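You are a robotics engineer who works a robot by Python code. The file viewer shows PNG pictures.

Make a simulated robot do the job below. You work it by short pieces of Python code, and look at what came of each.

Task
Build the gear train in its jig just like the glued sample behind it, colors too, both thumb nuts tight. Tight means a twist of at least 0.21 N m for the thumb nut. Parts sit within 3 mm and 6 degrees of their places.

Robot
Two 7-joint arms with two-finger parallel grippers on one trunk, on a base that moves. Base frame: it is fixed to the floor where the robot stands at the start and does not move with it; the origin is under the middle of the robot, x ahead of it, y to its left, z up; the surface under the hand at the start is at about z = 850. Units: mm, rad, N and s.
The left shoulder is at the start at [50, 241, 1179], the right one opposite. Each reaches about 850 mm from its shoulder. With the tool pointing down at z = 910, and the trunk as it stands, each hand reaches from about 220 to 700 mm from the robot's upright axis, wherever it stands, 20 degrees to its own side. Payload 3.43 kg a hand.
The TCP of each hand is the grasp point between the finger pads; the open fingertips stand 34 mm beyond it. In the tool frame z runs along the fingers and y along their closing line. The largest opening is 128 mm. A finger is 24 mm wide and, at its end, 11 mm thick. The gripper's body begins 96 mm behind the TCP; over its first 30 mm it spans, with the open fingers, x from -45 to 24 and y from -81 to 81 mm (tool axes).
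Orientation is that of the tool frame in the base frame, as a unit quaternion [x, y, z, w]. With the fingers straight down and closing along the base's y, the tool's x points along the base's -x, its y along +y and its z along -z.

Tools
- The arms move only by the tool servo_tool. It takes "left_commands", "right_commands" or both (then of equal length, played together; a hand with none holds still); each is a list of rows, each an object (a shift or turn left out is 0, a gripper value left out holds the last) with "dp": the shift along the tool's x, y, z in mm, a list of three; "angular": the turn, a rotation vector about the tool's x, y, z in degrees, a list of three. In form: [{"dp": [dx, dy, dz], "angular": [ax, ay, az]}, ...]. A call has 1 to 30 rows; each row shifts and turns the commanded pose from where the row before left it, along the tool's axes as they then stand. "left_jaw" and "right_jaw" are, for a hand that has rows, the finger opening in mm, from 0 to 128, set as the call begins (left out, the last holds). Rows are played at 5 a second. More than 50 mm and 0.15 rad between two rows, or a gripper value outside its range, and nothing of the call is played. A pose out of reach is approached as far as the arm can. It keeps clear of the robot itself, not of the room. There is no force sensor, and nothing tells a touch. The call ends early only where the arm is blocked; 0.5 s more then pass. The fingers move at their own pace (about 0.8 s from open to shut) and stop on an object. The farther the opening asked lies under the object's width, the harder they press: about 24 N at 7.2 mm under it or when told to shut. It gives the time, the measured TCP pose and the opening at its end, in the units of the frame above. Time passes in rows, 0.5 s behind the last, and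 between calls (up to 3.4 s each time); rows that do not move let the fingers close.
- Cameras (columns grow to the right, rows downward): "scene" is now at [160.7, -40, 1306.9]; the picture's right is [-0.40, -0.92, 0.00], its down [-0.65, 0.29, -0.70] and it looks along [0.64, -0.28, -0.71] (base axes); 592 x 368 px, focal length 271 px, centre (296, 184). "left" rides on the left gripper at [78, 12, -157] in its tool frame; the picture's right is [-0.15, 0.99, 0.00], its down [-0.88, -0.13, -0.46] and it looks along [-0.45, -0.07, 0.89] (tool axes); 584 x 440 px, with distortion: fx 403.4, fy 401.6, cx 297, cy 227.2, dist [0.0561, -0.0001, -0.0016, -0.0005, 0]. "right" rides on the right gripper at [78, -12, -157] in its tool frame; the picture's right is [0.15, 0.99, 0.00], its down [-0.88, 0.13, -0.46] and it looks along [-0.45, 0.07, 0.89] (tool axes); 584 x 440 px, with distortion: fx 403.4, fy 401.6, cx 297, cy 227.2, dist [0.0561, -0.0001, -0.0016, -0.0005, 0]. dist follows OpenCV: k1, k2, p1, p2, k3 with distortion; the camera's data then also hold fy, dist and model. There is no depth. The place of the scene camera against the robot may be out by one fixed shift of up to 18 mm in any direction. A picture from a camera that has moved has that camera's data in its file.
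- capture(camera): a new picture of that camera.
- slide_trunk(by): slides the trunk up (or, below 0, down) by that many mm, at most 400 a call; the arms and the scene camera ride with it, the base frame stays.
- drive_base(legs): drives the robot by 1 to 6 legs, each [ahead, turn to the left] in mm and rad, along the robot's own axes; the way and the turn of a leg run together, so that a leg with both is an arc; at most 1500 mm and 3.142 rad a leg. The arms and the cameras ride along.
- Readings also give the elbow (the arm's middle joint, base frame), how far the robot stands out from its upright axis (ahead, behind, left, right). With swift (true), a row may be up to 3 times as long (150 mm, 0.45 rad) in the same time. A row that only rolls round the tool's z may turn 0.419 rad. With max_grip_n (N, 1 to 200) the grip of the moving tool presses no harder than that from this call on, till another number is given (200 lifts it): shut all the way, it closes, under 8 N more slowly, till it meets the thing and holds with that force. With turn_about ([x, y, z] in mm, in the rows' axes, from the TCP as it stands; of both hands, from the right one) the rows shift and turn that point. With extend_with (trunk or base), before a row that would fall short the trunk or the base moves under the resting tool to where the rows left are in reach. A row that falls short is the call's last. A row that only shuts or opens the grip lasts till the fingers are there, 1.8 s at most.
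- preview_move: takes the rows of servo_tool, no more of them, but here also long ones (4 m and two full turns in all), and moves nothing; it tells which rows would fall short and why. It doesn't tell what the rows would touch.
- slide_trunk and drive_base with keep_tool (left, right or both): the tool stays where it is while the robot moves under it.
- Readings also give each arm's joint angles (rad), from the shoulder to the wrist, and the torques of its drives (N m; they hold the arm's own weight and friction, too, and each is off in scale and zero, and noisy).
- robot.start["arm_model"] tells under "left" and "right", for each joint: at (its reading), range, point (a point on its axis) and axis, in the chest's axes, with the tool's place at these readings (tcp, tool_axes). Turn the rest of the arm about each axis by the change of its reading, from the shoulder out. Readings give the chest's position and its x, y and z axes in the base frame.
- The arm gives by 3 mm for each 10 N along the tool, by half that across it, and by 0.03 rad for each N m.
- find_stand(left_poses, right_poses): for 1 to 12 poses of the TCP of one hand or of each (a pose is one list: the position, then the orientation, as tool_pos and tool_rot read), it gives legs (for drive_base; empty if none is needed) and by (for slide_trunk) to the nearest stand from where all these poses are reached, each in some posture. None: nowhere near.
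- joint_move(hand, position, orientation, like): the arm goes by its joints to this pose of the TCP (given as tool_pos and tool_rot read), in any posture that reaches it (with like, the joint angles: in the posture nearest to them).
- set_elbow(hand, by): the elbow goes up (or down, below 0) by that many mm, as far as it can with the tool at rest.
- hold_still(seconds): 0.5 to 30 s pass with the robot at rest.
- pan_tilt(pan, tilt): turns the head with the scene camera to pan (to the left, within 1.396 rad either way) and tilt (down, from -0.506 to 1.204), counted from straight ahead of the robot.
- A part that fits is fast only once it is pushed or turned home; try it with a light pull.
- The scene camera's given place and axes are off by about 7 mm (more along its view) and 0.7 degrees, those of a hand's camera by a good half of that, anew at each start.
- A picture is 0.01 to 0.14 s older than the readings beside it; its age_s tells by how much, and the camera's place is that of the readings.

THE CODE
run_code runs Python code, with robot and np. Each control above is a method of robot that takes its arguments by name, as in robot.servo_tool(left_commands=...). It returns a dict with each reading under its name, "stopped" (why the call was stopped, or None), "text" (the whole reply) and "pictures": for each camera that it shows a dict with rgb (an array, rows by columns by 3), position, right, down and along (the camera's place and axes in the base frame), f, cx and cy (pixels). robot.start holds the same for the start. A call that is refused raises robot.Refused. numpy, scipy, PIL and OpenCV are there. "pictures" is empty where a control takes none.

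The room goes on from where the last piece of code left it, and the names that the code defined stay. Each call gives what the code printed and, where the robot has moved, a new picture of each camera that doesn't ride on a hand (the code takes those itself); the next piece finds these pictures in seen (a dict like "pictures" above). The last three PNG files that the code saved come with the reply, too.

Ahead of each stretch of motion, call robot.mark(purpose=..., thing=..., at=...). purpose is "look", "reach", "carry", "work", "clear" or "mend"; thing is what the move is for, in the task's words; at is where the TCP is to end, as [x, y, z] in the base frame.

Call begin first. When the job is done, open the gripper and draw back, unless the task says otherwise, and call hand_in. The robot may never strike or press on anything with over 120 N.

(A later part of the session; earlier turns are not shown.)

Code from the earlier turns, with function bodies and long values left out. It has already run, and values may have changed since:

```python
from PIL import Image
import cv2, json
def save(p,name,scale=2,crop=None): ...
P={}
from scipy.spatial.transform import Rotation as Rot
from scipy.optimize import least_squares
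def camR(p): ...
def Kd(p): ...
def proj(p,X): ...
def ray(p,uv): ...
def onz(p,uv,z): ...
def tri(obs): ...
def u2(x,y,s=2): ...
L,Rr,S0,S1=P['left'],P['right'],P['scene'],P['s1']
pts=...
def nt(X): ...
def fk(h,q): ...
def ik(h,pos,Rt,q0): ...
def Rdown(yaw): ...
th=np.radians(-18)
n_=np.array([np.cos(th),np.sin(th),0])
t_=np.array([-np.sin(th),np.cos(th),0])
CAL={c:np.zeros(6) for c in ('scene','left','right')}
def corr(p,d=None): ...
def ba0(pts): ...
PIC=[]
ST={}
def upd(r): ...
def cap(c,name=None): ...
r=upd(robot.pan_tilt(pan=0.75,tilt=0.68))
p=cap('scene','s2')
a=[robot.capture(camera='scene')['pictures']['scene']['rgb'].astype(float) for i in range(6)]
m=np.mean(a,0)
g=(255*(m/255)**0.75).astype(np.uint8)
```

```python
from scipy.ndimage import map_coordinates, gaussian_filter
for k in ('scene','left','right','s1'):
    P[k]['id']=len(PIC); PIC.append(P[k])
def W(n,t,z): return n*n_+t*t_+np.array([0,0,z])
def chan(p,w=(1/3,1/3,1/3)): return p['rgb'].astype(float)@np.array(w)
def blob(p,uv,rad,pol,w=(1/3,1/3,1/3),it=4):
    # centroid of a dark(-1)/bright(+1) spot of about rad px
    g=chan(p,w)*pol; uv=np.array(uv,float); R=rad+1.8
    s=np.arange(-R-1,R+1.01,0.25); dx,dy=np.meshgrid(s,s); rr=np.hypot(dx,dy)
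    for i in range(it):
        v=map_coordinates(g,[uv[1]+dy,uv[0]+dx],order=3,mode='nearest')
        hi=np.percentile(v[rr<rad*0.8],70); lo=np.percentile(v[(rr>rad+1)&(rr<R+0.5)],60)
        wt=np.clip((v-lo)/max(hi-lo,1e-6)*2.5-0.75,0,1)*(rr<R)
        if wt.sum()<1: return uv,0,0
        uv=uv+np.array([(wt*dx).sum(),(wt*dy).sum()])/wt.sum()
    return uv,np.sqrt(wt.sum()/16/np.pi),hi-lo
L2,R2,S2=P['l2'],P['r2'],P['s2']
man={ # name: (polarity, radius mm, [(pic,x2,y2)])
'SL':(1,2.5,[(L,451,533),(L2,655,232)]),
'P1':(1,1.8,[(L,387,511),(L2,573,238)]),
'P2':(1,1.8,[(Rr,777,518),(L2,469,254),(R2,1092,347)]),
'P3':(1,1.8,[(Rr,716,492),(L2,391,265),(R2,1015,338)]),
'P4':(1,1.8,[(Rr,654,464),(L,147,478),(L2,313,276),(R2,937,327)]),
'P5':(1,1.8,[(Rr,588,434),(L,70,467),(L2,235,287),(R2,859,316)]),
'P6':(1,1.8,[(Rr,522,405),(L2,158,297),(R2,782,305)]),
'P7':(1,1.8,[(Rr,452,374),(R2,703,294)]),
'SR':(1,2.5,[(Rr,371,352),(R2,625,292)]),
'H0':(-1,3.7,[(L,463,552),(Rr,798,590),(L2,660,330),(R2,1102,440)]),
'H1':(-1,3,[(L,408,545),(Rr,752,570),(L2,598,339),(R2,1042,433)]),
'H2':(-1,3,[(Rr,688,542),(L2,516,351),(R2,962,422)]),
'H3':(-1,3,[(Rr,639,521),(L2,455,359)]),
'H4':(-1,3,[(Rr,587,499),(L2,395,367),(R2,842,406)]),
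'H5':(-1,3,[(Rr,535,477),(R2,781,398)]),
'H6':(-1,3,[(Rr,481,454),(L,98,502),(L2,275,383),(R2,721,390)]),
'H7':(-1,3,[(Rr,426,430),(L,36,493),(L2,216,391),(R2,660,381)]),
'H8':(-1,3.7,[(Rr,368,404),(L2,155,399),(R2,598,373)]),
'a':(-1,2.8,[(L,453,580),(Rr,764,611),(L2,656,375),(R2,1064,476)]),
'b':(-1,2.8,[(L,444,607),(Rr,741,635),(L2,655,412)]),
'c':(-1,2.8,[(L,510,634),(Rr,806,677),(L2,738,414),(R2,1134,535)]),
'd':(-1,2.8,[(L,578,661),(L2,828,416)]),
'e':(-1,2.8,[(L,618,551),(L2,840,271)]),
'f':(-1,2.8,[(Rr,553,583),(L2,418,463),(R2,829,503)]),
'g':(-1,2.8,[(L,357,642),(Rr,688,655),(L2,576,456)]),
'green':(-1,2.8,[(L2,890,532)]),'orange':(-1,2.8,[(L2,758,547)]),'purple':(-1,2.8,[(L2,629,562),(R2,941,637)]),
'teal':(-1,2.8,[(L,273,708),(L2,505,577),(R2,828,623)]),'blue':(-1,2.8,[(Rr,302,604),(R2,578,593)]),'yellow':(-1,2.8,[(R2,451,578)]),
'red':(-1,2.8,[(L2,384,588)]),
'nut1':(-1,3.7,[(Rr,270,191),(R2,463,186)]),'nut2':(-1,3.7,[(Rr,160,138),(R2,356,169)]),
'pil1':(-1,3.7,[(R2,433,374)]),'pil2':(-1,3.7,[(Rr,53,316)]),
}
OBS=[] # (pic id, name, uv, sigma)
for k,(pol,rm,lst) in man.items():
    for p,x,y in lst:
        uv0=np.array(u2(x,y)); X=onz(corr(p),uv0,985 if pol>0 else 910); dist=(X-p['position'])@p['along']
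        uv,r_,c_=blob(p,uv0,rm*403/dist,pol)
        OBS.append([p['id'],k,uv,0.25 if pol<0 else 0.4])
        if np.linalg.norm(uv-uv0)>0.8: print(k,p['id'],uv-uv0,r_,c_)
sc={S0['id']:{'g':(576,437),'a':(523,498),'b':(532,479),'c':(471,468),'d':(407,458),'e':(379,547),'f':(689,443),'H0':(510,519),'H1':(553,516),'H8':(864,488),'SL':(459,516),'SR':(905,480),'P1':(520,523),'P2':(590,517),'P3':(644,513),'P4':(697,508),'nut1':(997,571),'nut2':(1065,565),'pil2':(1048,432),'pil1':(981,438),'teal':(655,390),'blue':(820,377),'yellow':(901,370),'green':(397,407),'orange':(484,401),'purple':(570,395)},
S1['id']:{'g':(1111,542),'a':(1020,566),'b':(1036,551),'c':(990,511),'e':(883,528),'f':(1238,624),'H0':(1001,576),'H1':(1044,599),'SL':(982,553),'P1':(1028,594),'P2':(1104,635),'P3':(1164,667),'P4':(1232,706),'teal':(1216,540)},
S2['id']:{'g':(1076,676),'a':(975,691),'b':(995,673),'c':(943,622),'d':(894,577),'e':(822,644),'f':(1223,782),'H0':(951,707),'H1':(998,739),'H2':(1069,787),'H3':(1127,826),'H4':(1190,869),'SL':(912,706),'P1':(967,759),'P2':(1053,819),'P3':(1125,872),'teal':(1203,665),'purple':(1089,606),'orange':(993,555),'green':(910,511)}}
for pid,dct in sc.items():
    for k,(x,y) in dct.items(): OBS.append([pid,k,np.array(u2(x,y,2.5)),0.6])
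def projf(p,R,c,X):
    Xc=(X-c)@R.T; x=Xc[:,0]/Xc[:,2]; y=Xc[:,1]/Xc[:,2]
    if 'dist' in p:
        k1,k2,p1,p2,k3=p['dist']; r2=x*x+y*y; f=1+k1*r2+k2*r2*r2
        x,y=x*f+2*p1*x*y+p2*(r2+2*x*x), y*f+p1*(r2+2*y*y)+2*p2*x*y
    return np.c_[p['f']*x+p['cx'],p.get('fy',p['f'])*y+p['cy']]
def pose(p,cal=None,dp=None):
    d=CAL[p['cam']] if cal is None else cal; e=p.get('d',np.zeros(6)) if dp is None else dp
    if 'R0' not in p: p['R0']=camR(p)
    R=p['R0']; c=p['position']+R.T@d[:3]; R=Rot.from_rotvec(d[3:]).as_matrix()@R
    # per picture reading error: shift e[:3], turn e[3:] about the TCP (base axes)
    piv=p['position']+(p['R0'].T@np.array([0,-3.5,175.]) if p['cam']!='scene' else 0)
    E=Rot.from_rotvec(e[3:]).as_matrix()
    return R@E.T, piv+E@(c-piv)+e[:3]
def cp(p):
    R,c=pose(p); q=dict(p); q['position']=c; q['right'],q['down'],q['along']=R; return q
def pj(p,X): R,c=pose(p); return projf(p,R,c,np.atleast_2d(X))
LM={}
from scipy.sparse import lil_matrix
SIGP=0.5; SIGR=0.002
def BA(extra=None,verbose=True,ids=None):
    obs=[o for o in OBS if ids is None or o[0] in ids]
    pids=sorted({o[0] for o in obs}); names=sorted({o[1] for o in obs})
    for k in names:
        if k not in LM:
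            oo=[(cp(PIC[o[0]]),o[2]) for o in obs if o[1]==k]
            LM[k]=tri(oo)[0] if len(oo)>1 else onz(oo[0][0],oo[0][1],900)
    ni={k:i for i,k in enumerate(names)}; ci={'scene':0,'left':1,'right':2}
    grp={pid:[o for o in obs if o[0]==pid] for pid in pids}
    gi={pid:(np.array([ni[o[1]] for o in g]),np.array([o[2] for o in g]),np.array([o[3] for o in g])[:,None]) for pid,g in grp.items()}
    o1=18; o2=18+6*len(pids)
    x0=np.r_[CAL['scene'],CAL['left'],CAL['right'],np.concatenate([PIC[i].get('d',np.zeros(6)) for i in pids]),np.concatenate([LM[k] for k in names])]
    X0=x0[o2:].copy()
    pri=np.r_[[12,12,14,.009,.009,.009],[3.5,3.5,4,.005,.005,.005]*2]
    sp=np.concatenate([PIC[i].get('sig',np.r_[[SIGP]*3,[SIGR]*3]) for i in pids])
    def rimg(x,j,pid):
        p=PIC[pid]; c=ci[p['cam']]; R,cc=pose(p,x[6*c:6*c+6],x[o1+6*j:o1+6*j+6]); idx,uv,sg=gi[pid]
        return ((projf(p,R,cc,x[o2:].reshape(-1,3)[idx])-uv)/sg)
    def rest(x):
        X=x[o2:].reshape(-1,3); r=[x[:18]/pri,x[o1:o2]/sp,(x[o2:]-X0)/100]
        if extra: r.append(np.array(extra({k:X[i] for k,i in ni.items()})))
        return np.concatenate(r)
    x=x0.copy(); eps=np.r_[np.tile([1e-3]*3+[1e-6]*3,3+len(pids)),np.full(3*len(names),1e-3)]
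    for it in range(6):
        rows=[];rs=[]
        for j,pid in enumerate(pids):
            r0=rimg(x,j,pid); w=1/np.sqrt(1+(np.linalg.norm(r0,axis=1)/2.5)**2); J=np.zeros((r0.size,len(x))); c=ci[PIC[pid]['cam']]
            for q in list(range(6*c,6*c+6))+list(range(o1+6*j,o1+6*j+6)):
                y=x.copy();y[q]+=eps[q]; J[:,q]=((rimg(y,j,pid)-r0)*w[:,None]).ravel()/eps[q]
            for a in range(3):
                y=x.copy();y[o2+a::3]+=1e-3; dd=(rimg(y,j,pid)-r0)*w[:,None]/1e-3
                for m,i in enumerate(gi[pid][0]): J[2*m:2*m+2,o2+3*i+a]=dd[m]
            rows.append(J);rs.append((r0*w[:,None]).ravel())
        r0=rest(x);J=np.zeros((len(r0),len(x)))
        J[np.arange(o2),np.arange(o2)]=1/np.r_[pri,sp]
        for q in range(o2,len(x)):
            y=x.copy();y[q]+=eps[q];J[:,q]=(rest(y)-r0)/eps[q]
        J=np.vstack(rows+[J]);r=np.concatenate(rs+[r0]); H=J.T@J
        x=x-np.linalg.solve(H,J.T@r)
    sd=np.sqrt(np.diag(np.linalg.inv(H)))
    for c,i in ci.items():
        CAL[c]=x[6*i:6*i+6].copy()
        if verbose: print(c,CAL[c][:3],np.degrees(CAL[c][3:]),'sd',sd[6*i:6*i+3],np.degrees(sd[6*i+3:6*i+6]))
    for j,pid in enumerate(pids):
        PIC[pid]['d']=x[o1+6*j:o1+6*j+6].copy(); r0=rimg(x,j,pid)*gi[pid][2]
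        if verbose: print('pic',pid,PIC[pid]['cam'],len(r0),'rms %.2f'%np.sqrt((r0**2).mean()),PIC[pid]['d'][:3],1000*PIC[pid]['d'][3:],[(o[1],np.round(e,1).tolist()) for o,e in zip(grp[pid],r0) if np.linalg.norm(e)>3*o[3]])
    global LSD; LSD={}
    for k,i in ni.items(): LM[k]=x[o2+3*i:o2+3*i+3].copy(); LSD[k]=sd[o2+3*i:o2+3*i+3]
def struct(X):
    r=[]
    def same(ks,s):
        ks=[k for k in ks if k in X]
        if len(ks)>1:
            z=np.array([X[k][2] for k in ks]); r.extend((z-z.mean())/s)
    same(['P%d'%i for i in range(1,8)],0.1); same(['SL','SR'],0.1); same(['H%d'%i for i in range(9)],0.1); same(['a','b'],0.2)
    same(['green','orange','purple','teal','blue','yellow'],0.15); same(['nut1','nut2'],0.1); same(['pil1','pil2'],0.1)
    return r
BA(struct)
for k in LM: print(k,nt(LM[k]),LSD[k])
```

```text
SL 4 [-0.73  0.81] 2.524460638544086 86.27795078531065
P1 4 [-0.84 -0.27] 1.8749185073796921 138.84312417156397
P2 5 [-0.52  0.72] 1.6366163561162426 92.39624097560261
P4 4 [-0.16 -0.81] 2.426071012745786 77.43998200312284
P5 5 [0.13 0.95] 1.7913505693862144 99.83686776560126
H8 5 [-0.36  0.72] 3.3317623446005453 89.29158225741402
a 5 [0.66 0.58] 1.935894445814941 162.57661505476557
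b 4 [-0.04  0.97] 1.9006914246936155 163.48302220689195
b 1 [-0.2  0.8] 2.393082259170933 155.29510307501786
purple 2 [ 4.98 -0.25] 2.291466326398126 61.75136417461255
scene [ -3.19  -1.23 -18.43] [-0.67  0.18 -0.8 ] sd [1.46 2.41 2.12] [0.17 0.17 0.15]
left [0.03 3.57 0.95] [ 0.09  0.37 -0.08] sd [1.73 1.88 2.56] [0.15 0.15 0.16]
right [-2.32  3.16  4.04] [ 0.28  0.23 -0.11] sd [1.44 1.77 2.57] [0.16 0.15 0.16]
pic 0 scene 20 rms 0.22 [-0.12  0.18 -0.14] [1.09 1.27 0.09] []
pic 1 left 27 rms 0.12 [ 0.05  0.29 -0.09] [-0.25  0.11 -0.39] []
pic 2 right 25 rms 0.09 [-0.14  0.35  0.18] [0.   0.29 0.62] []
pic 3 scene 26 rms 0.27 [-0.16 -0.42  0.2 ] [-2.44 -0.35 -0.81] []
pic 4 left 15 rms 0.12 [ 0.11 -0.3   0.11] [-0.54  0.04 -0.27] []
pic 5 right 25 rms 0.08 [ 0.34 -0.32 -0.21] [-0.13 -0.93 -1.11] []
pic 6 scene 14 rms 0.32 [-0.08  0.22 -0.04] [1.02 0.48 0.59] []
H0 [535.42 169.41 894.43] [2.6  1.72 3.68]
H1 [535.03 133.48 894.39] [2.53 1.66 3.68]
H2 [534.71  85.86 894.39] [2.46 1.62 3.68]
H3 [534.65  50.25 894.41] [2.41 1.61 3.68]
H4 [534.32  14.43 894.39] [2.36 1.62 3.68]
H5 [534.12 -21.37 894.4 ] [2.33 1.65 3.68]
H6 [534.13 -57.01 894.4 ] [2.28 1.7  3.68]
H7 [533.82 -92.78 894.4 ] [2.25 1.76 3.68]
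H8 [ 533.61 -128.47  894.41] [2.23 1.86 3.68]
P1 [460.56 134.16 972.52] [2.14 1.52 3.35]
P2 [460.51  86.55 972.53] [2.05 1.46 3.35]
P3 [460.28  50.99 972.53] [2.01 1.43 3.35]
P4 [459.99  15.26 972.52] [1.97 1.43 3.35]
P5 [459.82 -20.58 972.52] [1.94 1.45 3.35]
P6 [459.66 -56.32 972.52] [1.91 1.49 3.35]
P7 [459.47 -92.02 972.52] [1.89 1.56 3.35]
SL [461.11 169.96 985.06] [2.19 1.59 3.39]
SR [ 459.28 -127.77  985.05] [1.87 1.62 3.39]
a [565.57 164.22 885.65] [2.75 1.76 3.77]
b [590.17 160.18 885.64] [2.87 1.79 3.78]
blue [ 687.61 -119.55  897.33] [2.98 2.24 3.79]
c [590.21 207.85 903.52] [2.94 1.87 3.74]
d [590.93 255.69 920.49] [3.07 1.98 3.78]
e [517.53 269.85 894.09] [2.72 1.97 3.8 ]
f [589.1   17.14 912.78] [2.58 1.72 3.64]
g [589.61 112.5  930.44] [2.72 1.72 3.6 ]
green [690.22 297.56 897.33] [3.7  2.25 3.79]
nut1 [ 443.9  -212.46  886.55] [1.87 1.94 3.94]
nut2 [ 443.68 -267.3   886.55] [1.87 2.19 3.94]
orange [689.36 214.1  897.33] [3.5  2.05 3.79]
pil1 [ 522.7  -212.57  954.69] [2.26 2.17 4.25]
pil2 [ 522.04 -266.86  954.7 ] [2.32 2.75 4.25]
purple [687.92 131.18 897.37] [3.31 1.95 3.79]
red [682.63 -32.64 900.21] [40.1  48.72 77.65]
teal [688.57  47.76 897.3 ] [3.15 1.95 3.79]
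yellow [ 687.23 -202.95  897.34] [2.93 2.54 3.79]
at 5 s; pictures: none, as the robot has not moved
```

```python
def Rt(yaw_deg): return Rdown(th+np.radians(yaw_deg))
def toolpose(p):
    # TCP pose of the readings, from the finer camera data
    s=1 if p['cam']=='left' else -1
    return p['position'],camR(p)
MOUNT={}
for h,k in (('left','left'),('right','right')):
    p=P[k]; Rq=Rot.from_quat(robot.start[h+'_tool_rot']).as_matrix()
    MOUNT[h]=(Rq.T@(p['position']-np.array(robot.start[h+'_tool_pos'])), camR(p)@Rq); print(h,np.round(MOUNT[h][0],2),np.array2string(MOUNT[h][1],precision=4))
CMD={}
for h in('left','right'):
    CMD[h]=[np.array(ST[h+'_tool_pos'],float),Rot.from_quat(ST[h+'_tool_rot']).as_matrix()]
def plan(h,wps,v=42,w=0.13,blend=25,vend=None):
    # wps: list of (pos,R); smooth path with rounded corners and eased ends -> list of poses
    Ps=[CMD[h][0]]+[np.array(a,float) for a,b in wps]; Rs=[CMD[h][1]]+[b for a,b in wps]
    seg=[max(np.linalg.norm(Ps[i+1]-Ps[i])/v,Rot.from_matrix(Rs[i].T@Rs[i+1]).magnitude()/w,1e-6) for i in range(len(wps))]
    T=np.r_[0,np.cumsum(seg)]
    def at(s):
        i=min(max(np.searchsorted(T,s)-1,0),len(seg)-1); f=(s-T[i])/seg[i]
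        return Ps[i]+f*(Ps[i+1]-Ps[i]), Rs[i]@Rot.from_rotvec(f*Rot.from_matrix(Rs[i].T@Rs[i+1]).as_rotvec()).as_matrix()
    def pos(s):
        for i in range(1,len(seg)):
            b=min(blend/v,seg[i-1]/2,seg[i]/2)
            if abs(s-T[i])<b:
                f=(s-T[i]+b)/(2*b); return (1-f)**2*at(T[i]-b)[0]+2*f*(1-f)*Ps[i]+f*f*at(T[i]+b)[0]
        return at(s)[0]
    N=int(np.ceil(T[-1]+1.6)) if T[-1]>0.6 else (2 if T[-1]>0.1 else 1)
    sp=np.ones(N)
    if N>=3: sp[0]=0.5; sp[-1]=0.3; 
    if N>=5: sp[-2]=0.7
    s=np.cumsum(sp)/sp.sum()*T[-1]
    return [(pos(x),at(x)[1]) for x in s]
def torows(h,poses):
    p,R=CMD[h]; rows=[]
    for q,Q in poses:
        rows.append({'dp':[float(x) for x in R.T@(q-p)],'angular':[float(x) for x in np.degrees(Rot.from_matrix(R.T@Q).as_rotvec())]}); p,R=q,Q
    return rows
def report(h):
    p=np.array(ST[h+'_tool_pos']); R=Rot.from_quat(ST[h+'_tool_rot']).as_matrix()
    print(h,'t',ST['t'],'tcp',nt(p),'-cmd',nt(p-CMD[h][0]),'rot err mrad',1000*nt(Rot.from_matrix(R@CMD[h][1].T).as_rotvec()),'w',ST[h+'_width'],'elbow',nt(np.array(ST[h+'_elbow'])),'q',ST[h+'_joint angles'],'tq',ST[h+'_joint torques'],'chest z',ST['chest position'][2],'out',ST['stands out'])
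def play(poses,jaw=None,quiet=False,**kw):
    # poses: {hand:[poses]}
    N=max(len(v) for v in poses.values()); a={}
    for h,v in poses.items():
        v=v+[v[-1]]*(N-len(v)); a[h+'_commands']=torows(h,v)
        if jaw and jaw.get(h) is not None: a[h+'_jaw']=float(jaw[h])
    r=upd(robot.servo_tool(**a,**kw))
    for h,v in poses.items(): CMD[h]=[v[-1][0].copy(),v[-1][1].copy()]
    if r['stopped']: print('STOPPED',r['stopped'],r['text'])
    if not quiet:
        for h in poses: report(h)
    return r
def go(h,wps,jaw=None,v=42,w=0.13,blend=25,**kw): return play({h:plan(h,wps,v,w,blend)},{h:jaw},**kw)
def mark(purpose,thing,at): robot.mark(purpose=purpose,thing=thing,at=[float(x) for x in at])
tgt=LM['a'].copy(); tgt[2]=965
mark('look','jig and kit',CMD['left'][0]); upd(robot.pan_tilt(pan=0.05,tilt=0.95))
print(robot.preview_move(left_commands=torows('left',plan('left',[(tgt,Rt(0))])))['text'])
mark('reach','short spacer for the red gear',tgt)
r=go('left',[(tgt,Rt(0))],jaw=40)
print(r['text'])
p=cap('left','l3'); save(p,'left.png',2)
```

```text
left [  78.92   10.5  -157.84] [[-0.1458  0.9893  0.0004]
 [-0.8801 -0.1295 -0.4567]
 [-0.4518 -0.067   0.8896]]
right [  77.18  -11.65 -158.5 ] [[ 0.1488  0.9889 -0.0001]
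 [-0.8808  0.1325 -0.4546]
 [-0.4495  0.0677  0.8907]]
every row is in reach
left t 8.7 tcp [562.88 164.28 963.2 ] -cmd [-2.69  0.06 -1.8 ] rot err mrad [ 2.29 -1.66  0.96] w 39.8 elbow [ 422.33  428.27 1210.2 ] q [1.705, 0.599, -1.67, 1.754, 1.674, -1.531, 1.152] tq [11.28, 1.62, 7.8, 0.0, -0.14, 0.05, 0.03] chest z 1176.7 out [502.0, 280.0, 461.0, 499.0]
t: 8.7
left_tool_pos: [586.1, -17.7, 963.2]
left_tool_rot: [0.156, 0.988, 0.001, 0.001]
left_width: 39.8
left_joint angles: [1.705, 0.599, -1.67, 1.754, 1.674, -1.531, 1.152]
left_joint torques: [11.28, 1.62, 7.8, 0.0, -0.14, 0.05, 0.03]
left_elbow: [534.0, 276.8, 1210.2]
right_tool_pos: [373.6, -269.5, 1170.4]
right_tool_rot: [0.159, 0.987, 0.001, 0.0]
right_width: 128.2
right_joint angles: [1.922, 0.717, -1.169, 1.97, -1.035, 2.014, -1.709]
right_joint torques: [9.65, -0.91, 4.82, -2.3, 0.0, -0.02, 0.01]
right_elbow: [238.5, -503.9, 1266.0]
left joints allow a turn about the tool's z of: [4.014, -1.92]
trunk travel left (down, up): [-350.0, 51.0]
robot x, y, heading: [110.3, -8.1, -0.318]
stands out: [502.0, 280.0, 461.0, 499.0]
chest position: [109.6, -4.5, 1176.7]
chest axes: [[0.9502, -0.3117, -0.0001], [0.3117, 0.9502, -0.0001], [0.0001, 0.0, 1.0]]
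head pan, tilt: [0.052, 0.951]
at 9 s; pictures: scene, left.png
```

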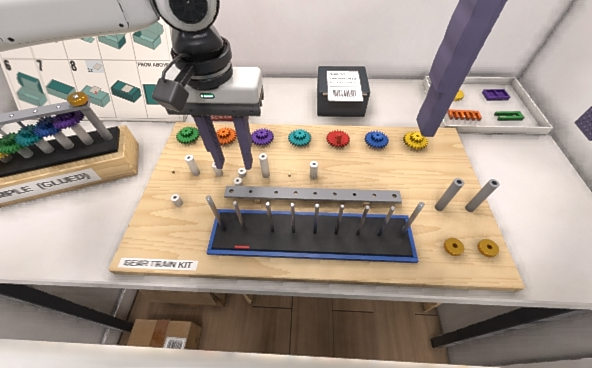

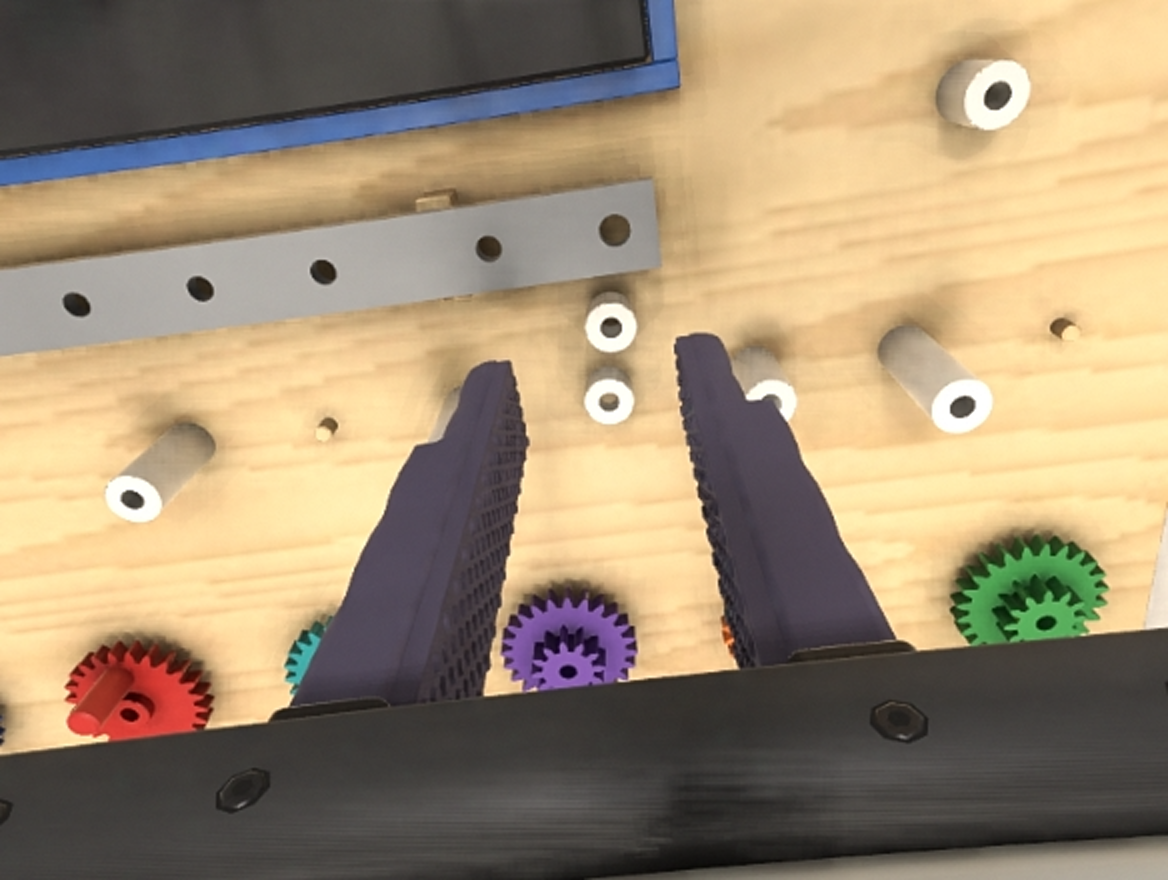

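```python
RAD={**{'H%d'%i:3.0 for i in range(1,8)},'H0':3.7,'H8':3.7,**{k:2.9 for k in 'abcdefg'},**{k:2.9 for k in('green','orange','purple','teal','blue','yellow','red')},'nut1':3.7,'nut2':3.7,'pil1':3.7,'pil2':3.7,**{'P%d'%i:1.7 for i in range(1,8)},'SL':2.3,'SR':2.3}
CW={'green':(0,1,0),'orange':(.7,.3,0),'purple':(.35,.15,.5),'teal':(0,.5,.5),'blue':(0,.3,.7),'yellow':(.5,.5,0),'red':(1,0,0),'nut1':(.5,.5,0),'nut2':(.5,.5,0)}
def circ(p,X,r,pol,w=(1/3,1/3,1/3),span=2.5,ang=None,it=3,fixr=False,g=None,ret=False):
    # fit a horizontal circle; pol=-1: dark inside. returns centre (z kept), radius, rms px, median edge strength, share of inliers
    g=chan(p,w) if g is None else g; X=np.array(X,float); R,c=pose(p)
    a=np.linspace(0,2*np.pi,48,endpoint=False) if ang is None else ang; D=np.c_[np.cos(a),np.sin(a),0*a]
    for k in range(it):
        u0=projf(p,R,c,X+r*D); J=(projf(p,R,c,X+(r+.05)*D)-u0)/.05; sc_=np.linalg.norm(J,axis=1); J=J/sc_[:,None]
        sp_=span if k==0 else min(span,1.75)
        s=np.arange(-sp_-1,sp_+1.01,0.25); U=u0[:,None,:]+s[None,:,None]*J[:,None,:]
        v=map_coordinates(g,[U[...,1],U[...,0]],order=3,mode='nearest'); gr=-pol*(v[:,4:]-v[:,:-4]); ss=s[2:-2]
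        i=np.argmax(gr[:,2:-2],1)+2; pk=gr[np.arange(len(a)),i]
        wt=np.clip(gr-0.5*pk[:,None],0,None)*(np.abs(ss[None,:]-ss[i][:,None])<=1.5)
        e=(wt*ss).sum(1)/np.maximum(wt.sum(1),1e-9)/sc_
        A=np.c_[D[:,:2],np.ones(len(a))*(0 if fixr else 1)]; w0=np.clip(pk/max(np.percentile(pk,70),1e-6),0,1); ww=w0.copy()
        for m in range(6):
            sol=np.linalg.lstsq(A*ww[:,None],e*ww,rcond=None)[0]; res=(e-A@sol)*sc_; ww=w0/(1+(res/0.4)**2)
        X[:2]+=sol[:2]; r+=sol[2]
    out=(X,r,np.sqrt((res**2*w0).sum()/max(w0.sum(),1e-6)),np.median(pk),np.mean((np.abs(res)<0.6)&(w0>0.25)))
    return out+(res,pk) if ret else out
def pnp(p,obs,sig=None):
    sig=np.r_[[0.6]*3,[SIGR]*3] if sig is None else sig
    X=np.array([LM[k] for k,uv,s in obs]); U=np.array([uv for k,uv,s in obs]); S=np.array([s for k,uv,s in obs])[:,None]
    def f(e):
        R,c=pose(p,None,e); r=(projf(p,R,c,X)-U)/S; n=np.linalg.norm(r,axis=1)[:,None]
        return np.r_[(r/(1+(n/2.5)**2)**.25).ravel(),e/sig]
    s=least_squares(f,p.get('d',np.zeros(6)),x_scale=sig); p['d']=s.x; p['cov']=np.linalg.inv(s.jac.T@s.jac)
    return pj(p,X)-U
GONE=set()
def measure(p,names=None,skip=(),add=True,verbose=True,sig=None):
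    names=[k for k in (names or LM) if k in RAD and k not in GONE and k not in skip]; Hh,Ww=p['rgb'].shape[:2]
    for rnd in range(2):
        obs=[];info={}
        for k in names:
            R,c=pose(p)
            if (LM[k]-c)@R[2]<50: continue
            uv=pj(p,LM[k])[0]
            if not(8<uv[0]<Ww-8 and 8<uv[1]<Hh-8): continue
            pol=1 if k[0] in 'PS' else -1; w=CW.get(k,(1/3,1/3,1/3)); rp=RAD[k]*403/((LM[k]-c)@R[2])
            X=LM[k]
            if rnd==0:
                u,_,_=blob(p,uv,rp,pol,w); X=onz(cp(p),u,LM[k][2])
            X,r,rms,pk,fr=circ(p,X,RAD[k],pol,w,span=2.0)
            if abs(r-RAD[k])<0.45 and pk>12 and fr>0.7 and np.linalg.norm(X-LM[k])<(5 if rnd==0 else 2.5):
                obs.append((k,pj(p,X)[0],0.2 if pol<0 else 0.3)); info[k]=(r,rms,pk,fr)
        if obs: res=pnp(p,obs,sig)
    if verbose and obs:
        print('pic',p['id'],'d',nt(p['d'][:3]),1000*nt(p['d'][3:]),' '.join('%s(r%.2f %.1f,%.1f)'%(k,info[k][0],*e) for (k,_,_),e in zip(obs,res)))
    if add:
        OBS[:]=[o for o in OBS if o[0]!=p['id'] or o[1] not in names]+[[p['id'],k,uv,s] for k,uv,s in obs]
    return obs
OBS[:]=[o for o in OBS if not(o[1]=='purple' and o[0]==R2['id'])]
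L3=P['l3']
LM['red']=onz(cp(L2),[o for o in OBS if o[1]=='red'][0][2],892)
measure(L3,sig=np.r_[[2]*3,[.005]*3])
OBS.append([L3['id'],'red',np.array(u2(131,715)),0.4])
BA(struct)
for k in LM: print(k,nt(LM[k]),LSD[k])
q=cap('left'); print(q['position']-L3['position'],q['along']-L3['along'])
save(L3,'a.png',6,(190,80,420,230))
```

```text
pic 7 d [-0.44 -0.48  1.88] [-1.   -0.48 -2.15] a(r3.27 0.1,-0.2) b(r3.22 0.3,0.2) d(r3.28 -0.3,0.1) e(r3.28 -0.0,-0.0) f(r3.21 -0.1,0.1) green(r3.21 0.1,0.1) purple(r3.15 0.4,-0.9) red(r3.23 -0.1,0.0)
scene [ -3.32  -1.15 -17.63] [-0.64  0.25 -0.82] sd [1.46 2.4  2.07] [0.16 0.15 0.14]
left [0.93 4.28 1.52] [ 0.04  0.31 -0.1 ] sd [1.56 1.77 2.52] [0.12 0.12 0.15]
right [-2.74  3.62  5.35] [ 0.25  0.19 -0.11] sd [1.36 1.74 2.46] [0.14 0.14 0.15]
pic 0 scene 20 rms 0.23 [-0.05  0.21 -0.11] [1.35 0.75 0.08] []
pic 1 left 27 rms 0.09 [ 0.1   0.3  -0.33] [-0.09  0.02  0.2 ] []
pic 2 right 24 rms 0.07 [-0.02  0.34  0.13] [-0.14  0.37  0.63] []
pic 3 scene 26 rms 0.27 [-0.24 -0.39  0.17] [-2.32  0.35 -0.85] []
pic 4 left 15 rms 0.12 [-0.02 -0.23  0.12] [-0.27  0.52  0.29] []
pic 5 right 25 rms 0.07 [ 0.24 -0.35 -0.17] [ 0.12 -0.82 -1.07] []
pic 6 scene 14 rms 0.32 [-0.09  0.24 -0.04] [1.22 0.5  0.69] []
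pic 7 left 9 rms 0.20 [ 0.08 -0.1   0.24] [-0.37 -0.18 -1.17] []
H0 [537.03 170.87 891.42] [1.68 1.54 2.96]
H1 [536.65 134.76 891.38] [1.65 1.5  2.96]
H2 [536.32  86.9  891.39] [1.62 1.47 2.96]
H3 [536.27  51.11 891.4 ] [1.6  1.46 2.96]
H4 [535.94  15.13 891.38] [1.58 1.44 2.96]
H5 [535.73 -20.82 891.39] [1.58 1.44 2.96]
H6 [535.75 -56.62 891.39] [1.56 1.45 2.96]
H7 [535.44 -92.55 891.39] [1.56 1.46 2.96]
H8 [ 535.24 -128.39  891.4 ] [1.57 1.5  2.96]
P1 [461.82 135.31 970.1 ] [1.56 1.41 2.86]
P2 [461.77  87.45 970.11] [1.49 1.36 2.86]
P3 [461.55  51.73 970.1 ] [1.47 1.33 2.86]
P4 [461.27  15.86 970.1 ] [1.46 1.31 2.86]
P5 [461.11 -20.12 970.09] [1.45 1.31 2.86]
P6 [460.95 -56.01 970.1 ] [1.44 1.32 2.86]
P7 [460.76 -91.86 970.1 ] [1.45 1.34 2.86]
SL [462.35 171.27 982.74] [1.62 1.44 2.97]
SR [ 460.56 -127.74  982.73] [1.49 1.36 2.97]
a [567.41 165.66 882.57] [1.7  1.56 2.98]
b [591.93 161.56 882.59] [1.74 1.59 2.99]
blue [ 690.31 -119.4   893.71] [1.91 1.78 3.01]
c [592.15 209.56 900.45] [1.81 1.65 2.99]
d [592.59 257.62 918.05] [1.85 1.69 3.01]
e [518.98 271.85 891.22] [1.72 1.63 2.96]
f [591.13  17.93 909.55] [1.62 1.52 2.9 ]
g [591.55 113.66 927.54] [1.74 1.56 2.97]
green [693.06 300.16 893.71] [2.12 1.88 3.01]
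nut1 [ 445.15 -212.77  883.51] [1.5  1.55 3.34]
nut2 [ 444.93 -267.85  883.51] [1.53 1.72 3.34]
orange [692.25 216.02 893.71] [2.01 1.81 3.01]
pil1 [ 524.38 -212.91  951.81] [1.83 1.74 3.81]
pil2 [ 523.75 -267.44  951.81] [1.94 2.32 3.81]
purple [691.57 132.07 893.71] [1.92 1.75 3.01]
red [691.51 -36.19 887.7 ] [1.85 1.94 3.17]
teal [691.29  48.68 893.71] [1.87 1.71 3.01]
yellow [ 689.92 -203.23  893.71] [1.96 1.91 3.02]
[0. 0. 0.] [0. 0. 0.]
at 9 s; pictures: a.png
```

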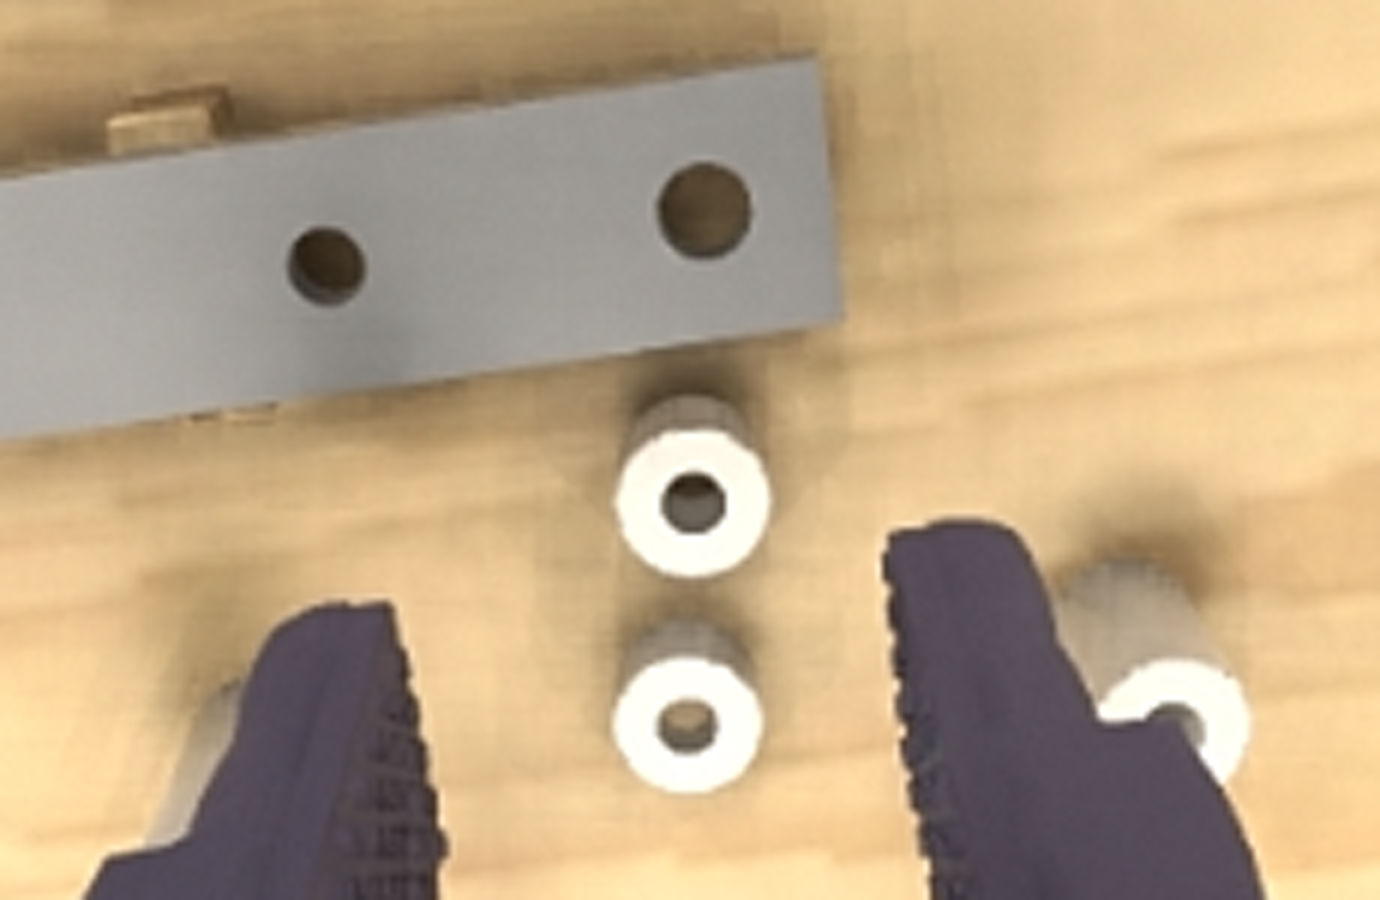

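```python
for k in ('H0','H1','H2','H3','H4'): print(k,circ(L3,LM[k],3.5,-1,span=3)[1:])
for k in 'abde': print(k,circ(L3,LM[k],8,1,w=(0,0,1),span=3)[1:])
for k in ('nut1','nut2','pil1'): print(k,circ(R2,LM[k],4,-1,CW.get(k,(.3,.3,.3)))[1:])
print('nut OD',circ(R2,LM['nut1'],16,-1,w=(0,0,1),span=3)[1:],'pil OD',circ(R2,LM['pil1'],8,1,w=(0,0,1),span=2)[1:])
for k in 'abcdefg': RAD[k]=3.25
for k in ('green','orange','purple','teal','blue','yellow','red'): RAD[k]=3.2
for i in range(1,8): RAD['H%d'%i]=3.3
RAD['H0']=RAD['H8']=4.2
def ortho(p,n0,n1,t0,t1,z,res=0.25,gray=False):
    # top view: up = +n, left = +t
    nn,tt=np.meshgrid(np.arange(n1,n0,-res),np.arange(t1,t0,-res),indexing='ij')
    X=nn[...,None]*n_+tt[...,None]*t_+np.array([0,0,z]); uv=pj(p,X.reshape(-1,3)).reshape(*nn.shape,2).astype(np.float32)
    im=cv2.remap(np.ascontiguousarray(p['rgb']),uv[...,0],uv[...,1],cv2.INTER_CUBIC)
    return im.astype(float).mean(2) if gray else im
def zscan(ps,box,zs):
    out=[]
    for z in zs:
        I=[ortho(p,*box,z,0.5,True) for p in ps]; I=[gaussian_filter(i,2)-gaussian_filter(i,12) for i in I]
        out.append(np.corrcoef(I[0].ravel(),I[1].ravel())[0,1])
    return zs[int(np.argmax(out))],np.max(out)
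zs=np.arange(860,885,0.25)
print(zscan([L2,R2],(610,660,-100,10),zs),zscan([L,L2],(385,415,215,330),zs),zscan([L2,L3],(490,570,200,250),zs),zscan([Rr,R2],(385,420,-280,-160),zs),zscan([L,L2],(420,490,210,320),zs))
def tcp_from(p):
    # true TCP pose implied by the picture's adjusted pose
    h=p['cam']; Rq=p['R0'].T@MR[h]; pos=p['position']-Rq@MP[h]
    e=p.get('d',np.zeros(6)); E=Rot.from_rotvec(e[3:]).as_matrix(); piv=p['position']+p['R0'].T@np.array([0,-3.5,175.])
    return piv+E@(pos-piv)+e[:3], E@Rq
MR={};MP={}
for h,s in(('left',1),('right',-1)):
    al=np.array([-0.4507,-0.0672*s,0.8901]); al/=np.linalg.norm(al); rt=np.array([al[1],-al[0],0]); rt/=np.linalg.norm(rt)
    MR[h]=np.array([rt,np.cross(al,rt),al]); MP[h]=np.array([78,12.*s,-157])
print(MR['left'],MR['right'])
pos,Rq=tcp_from(L3); print(nt(pos),ST['left_tool_pos'],pos)
def overlay(p,Xs,name,scale=6,crop=None,col=(0,255,0)):
    x0,y0,x1,y1=crop or (0,0,584,440)
    im=cv2.resize(np.ascontiguousarray(p['rgb'][y0:y1,x0:x1]),None,fx=scale,fy=scale,interpolation=cv2.INTER_CUBIC)
    for u in pj(p,np.array(Xs)): cv2.circle(im,(int(round((u[0]-x0+.5)*scale-.5)),int(round((u[1]-y0+.5)*scale-.5))),2,col,-1)
    Image.fromarray(im).save(name)
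F=[pos+Rq@np.array([x,y,z]) for x in(-12,12) for y in(-19.9,19.9) for z in (34,24,14,4,-6,-16,-26)]+[pos+Rq@np.array([x,y,34]) for x in(-12,12) for y in(-30.9,30.9)]
overlay(L3,F,'a.png',6,(190,140,420,320))
```

```text
H0 (np.float64(4.381410797333399), np.float64(0.08775509432332473), np.float64(63.799345714138695), np.float64(1.0))
H1 (np.float64(3.6182991809954714), np.float64(0.09583516894216464), np.float64(63.569233044536034), np.float64(1.0))
H2 (np.float64(3.559672682788), np.float64(0.10105482315773198), np.float64(93.74781852064513), np.float64(1.0))
H3 (np.float64(3.5892069662875454), np.float64(0.09189242858337399), np.float64(95.11985400582181), np.float64(1.0))
H4 (np.float64(3.551532471271288), np.float64(0.10314376465917378), np.float64(87.7269036338543), np.float64(1.0))
a (np.float64(7.819353071152781), np.float64(0.1662018455109074), np.float64(83.21209038736724), np.float64(1.0))
b (np.float64(7.8645391711471), np.float64(0.16591577726102116), np.float64(73.70735591413542), np.float64(1.0))
d (np.float64(7.984866232377203), np.float64(0.13393987195599769), np.float64(48.51167801398785), np.float64(1.0))
e (np.float64(7.934706427539484), np.float64(0.2489637474760379), np.float64(55.78617685890198), np.float64(0.9791666666666666))
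nut1 (np.float64(4.195553165933766), np.float64(0.043147640770961775), np.float64(59.53213081354548), np.float64(1.0))
nut2 (np.float64(4.1494328410846775), np.float64(0.05674480019901312), np.float64(45.38093033547171), np.float64(1.0))
pil1 (np.float64(4.144279021939381), np.float64(0.04994339854167154), np.float64(56.72513188043199), np.float64(1.0))
nut OD (np.float64(15.49747248212037), np.float64(0.3201913311510671), np.float64(23.14154879652184), np.float64(0.875)) pil OD (np.float64(6.9944143006776915), np.float64(0.26614125585868154), np.float64(14.522296481784835), np.float64(0.8958333333333334))
(np.float64(884.75), np.float64(0.23857474881517582)) (np.float64(869.5), np.float64(0.6874770582574664)) (np.float64(867.25), np.float64(0.29041485820802976)) (np.float64(870.0), np.float64(0.9337963762896366)) (np.float64(870.0), np.float64(0.9873559969251792))
[[-0.15  0.99  0.  ]
 [-0.88 -0.13 -0.46]
 [-0.45 -0.07  0.89]] [[ 0.15  0.99  0.  ]
 [-0.88  0.13 -0.46]
 [-0.45  0.07  0.89]]
[563.06 160.9  963.31] [586.1, -17.7, 963.2] [585.23 -20.97 963.31]
at 9 s; pictures: a.png
```

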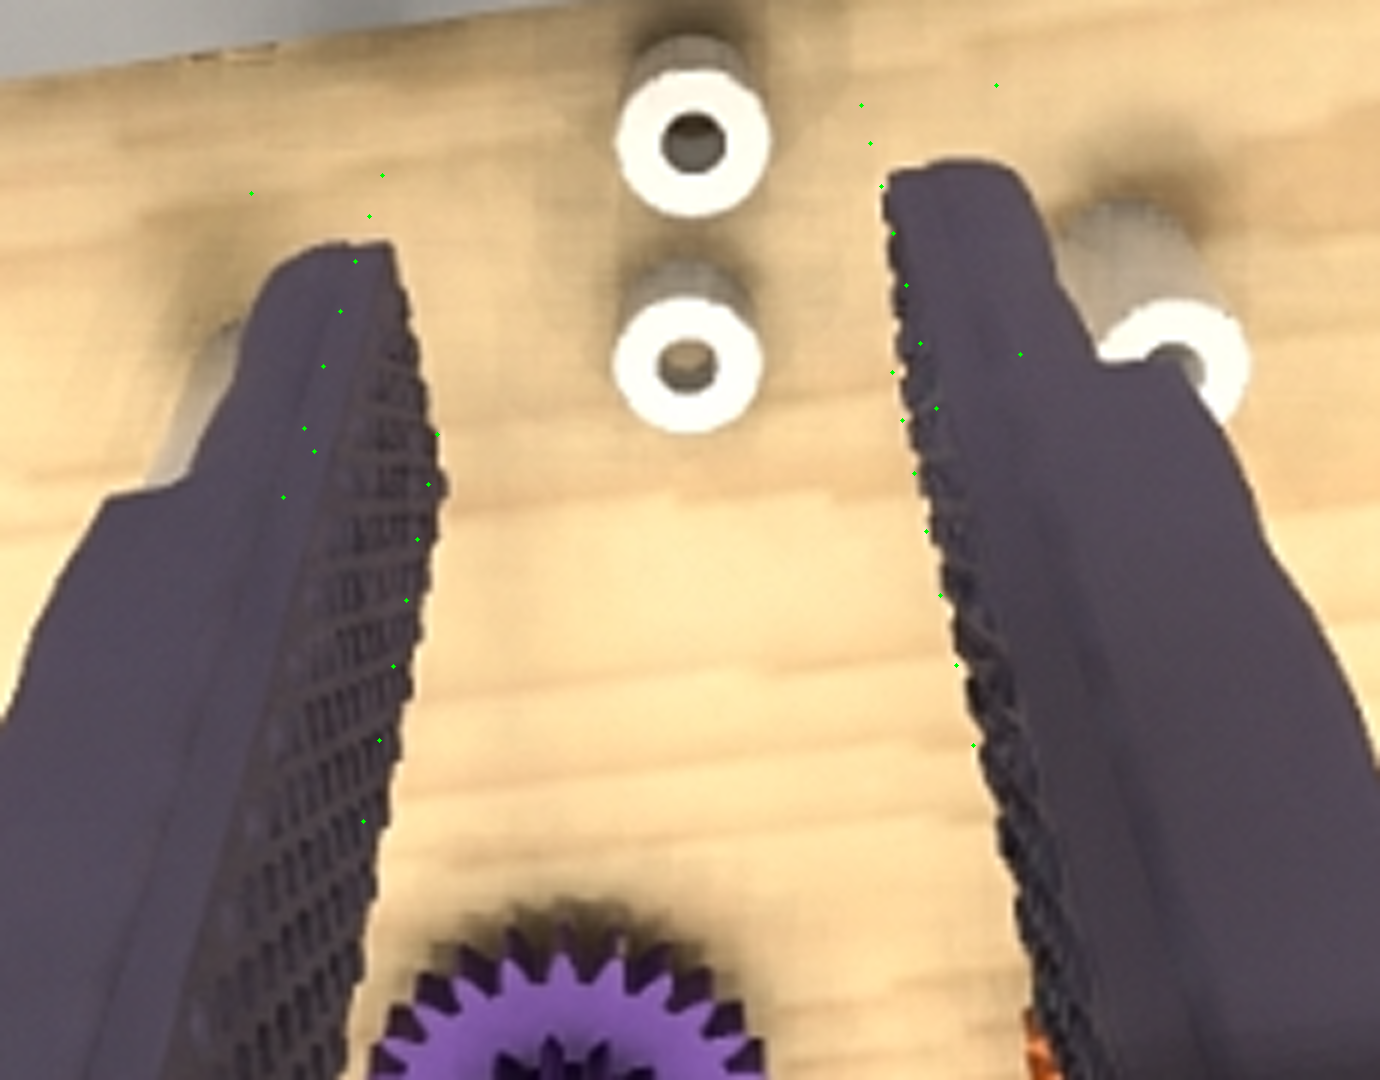

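```python
np.set_printoptions(precision=3)
def fkbase(h,S):
    p,R,_,_=fk(h,np.array(S[h+'_joint angles'])); C=np.array(S['chest axes']).T
    return np.array(S['chest position'])+C@p, C@R
for nm,p,tp,tq in [('L0',L,robot.start['left_tool_pos'],robot.start['left_tool_rot']),('R0',Rr,robot.start['right_tool_pos'],robot.start['right_tool_rot']),
  ('L2',L2,[482.6,-2.4,1176.8],[0.158,0.988,-0.001,0]),('R2',R2,[373.6,-269.5,1170.2],[0.158,0.987,0.001,0]),('L3',L3,ST['left_tool_pos'],ST['left_tool_rot']),('R3',cap('right','r3'),ST['right_tool_pos'],ST['right_tool_rot'])]:
    Rq=Rot.from_quat(tq).as_matrix(); h=p['cam']; Rc=camR(p).T@MR[h]
    print(nm,Rq.T@(p['position']-tp),Rc.T@(p['position']-tp),1000*Rot.from_matrix(Rq.T@Rc).as_rotvec())
for h in('left','right'): print(nt(fkbase(h,ST)[0]),nt(np.array(ST[h+'_tool_pos'])))
print(P['r3']['position']-R2['position'],1000*Rot.from_matrix(camR(P['r3']).T@camR(R2)).as_rotvec())
measure(P['r3'],add=False,sig=np.r_[[2]*3,[.005]*3]); print(R2['d'])
print(pose(P['r3'])[1]-pose(R2)[1])
r=robot.capture(camera='left'); print(r.keys(), r['text'])
```

```text
L0 [  78.916   10.5   -157.842] [  78.731   10.539 -157.932] [ 0.599 -1.057 -1.689]
R0 [  77.177  -11.654 -158.5  ] [  77.387  -11.568 -158.404] [ 0.092  1.231 -1.313]
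L2 [  78.327   10.168 -157.845] [  78.375   10.552 -157.796] [-1.984  0.361 -0.903]
R2 [  78.81   -11.462 -157.898] [  78.683  -11.816 -157.935] [ 1.375 -0.675  1.729]
L3 [  77.53     8.171 -157.111] [  77.937    8.7   -156.881] [-1.777  2.762 -3.211]
R3 [  78.818  -11.523 -157.798] [  78.679  -11.708 -157.854] [ 1.459 -0.927 -0.579]
[562.565 163.477 963.655] [562.884 164.281 963.2  ]
[ 437.265 -140.601 1170.652] [ 438.595 -140.861 1170.4  ]
[0.  0.1 0.1] [-0.16  -0.214  0.332]
pic 9 d [0.471 0.311 0.661] [-0.119  2.471  0.491] H0(r4.26 0.3,0.2) H1(r3.29 -0.0,-0.1) H2(r3.30 0.1,0.0) H4(r3.33 -0.0,0.0) H5(r3.38 0.0,-0.1) H6(r3.41 -0.0,0.1) H7(r3.39 -0.0,0.1) H8(r4.25 0.0,-0.0) a(r2.88 -0.2,-0.1) blue(r2.91 0.0,-0.0) f(r2.87 -0.1,-0.1) teal(r2.78 -0.0,-0.0) yellow(r2.90 -0.0,0.0)
[-0.025  0.338  0.132 -0.     0.     0.001]
[ 0.883 -0.199  0.779]
dict_keys(['stopped', 'text', 'taken', 'pictures']) taken
at 9 s; pictures: none, as the robot has not moved
```

```python
def tile(items,name,scale=10,cols=2,gamma=1.0):
    ims=[]
    for p,(x0,y0,x1,y1) in items:
        a=p['rgb'] if isinstance(p,dict) else p
        im=cv2.resize(np.ascontiguousarray(a[y0:y1,x0:x1]),None,fx=scale,fy=scale,interpolation=cv2.INTER_CUBIC)
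        ims.append((255*(im/255.)**gamma).astype(np.uint8))
    while len(ims)%cols: ims.append(0*ims[0])
    Image.fromarray(np.vstack([np.hstack(ims[i:i+cols]) for i in range(0,len(ims),cols)])).save(name)
tile([(L2,(125,185,195,245)),(L2,(415,145,485,205)),(L3,(205,172,275,232)),(L3,(325,158,395,218))],'a.png',10,gamma=0.7)
tile([(S0,(255,130,315,190)),(S0,(70,160,130,220)),(S0,(375,95,435,155)),(S2,(325,130,385,190)),(S2,(470,200,530,260)),(S1,(225,120,285,180))],'b.png',8,3,gamma=0.7)
```

```text
at 9 s; pictures: a.png, b.png
```

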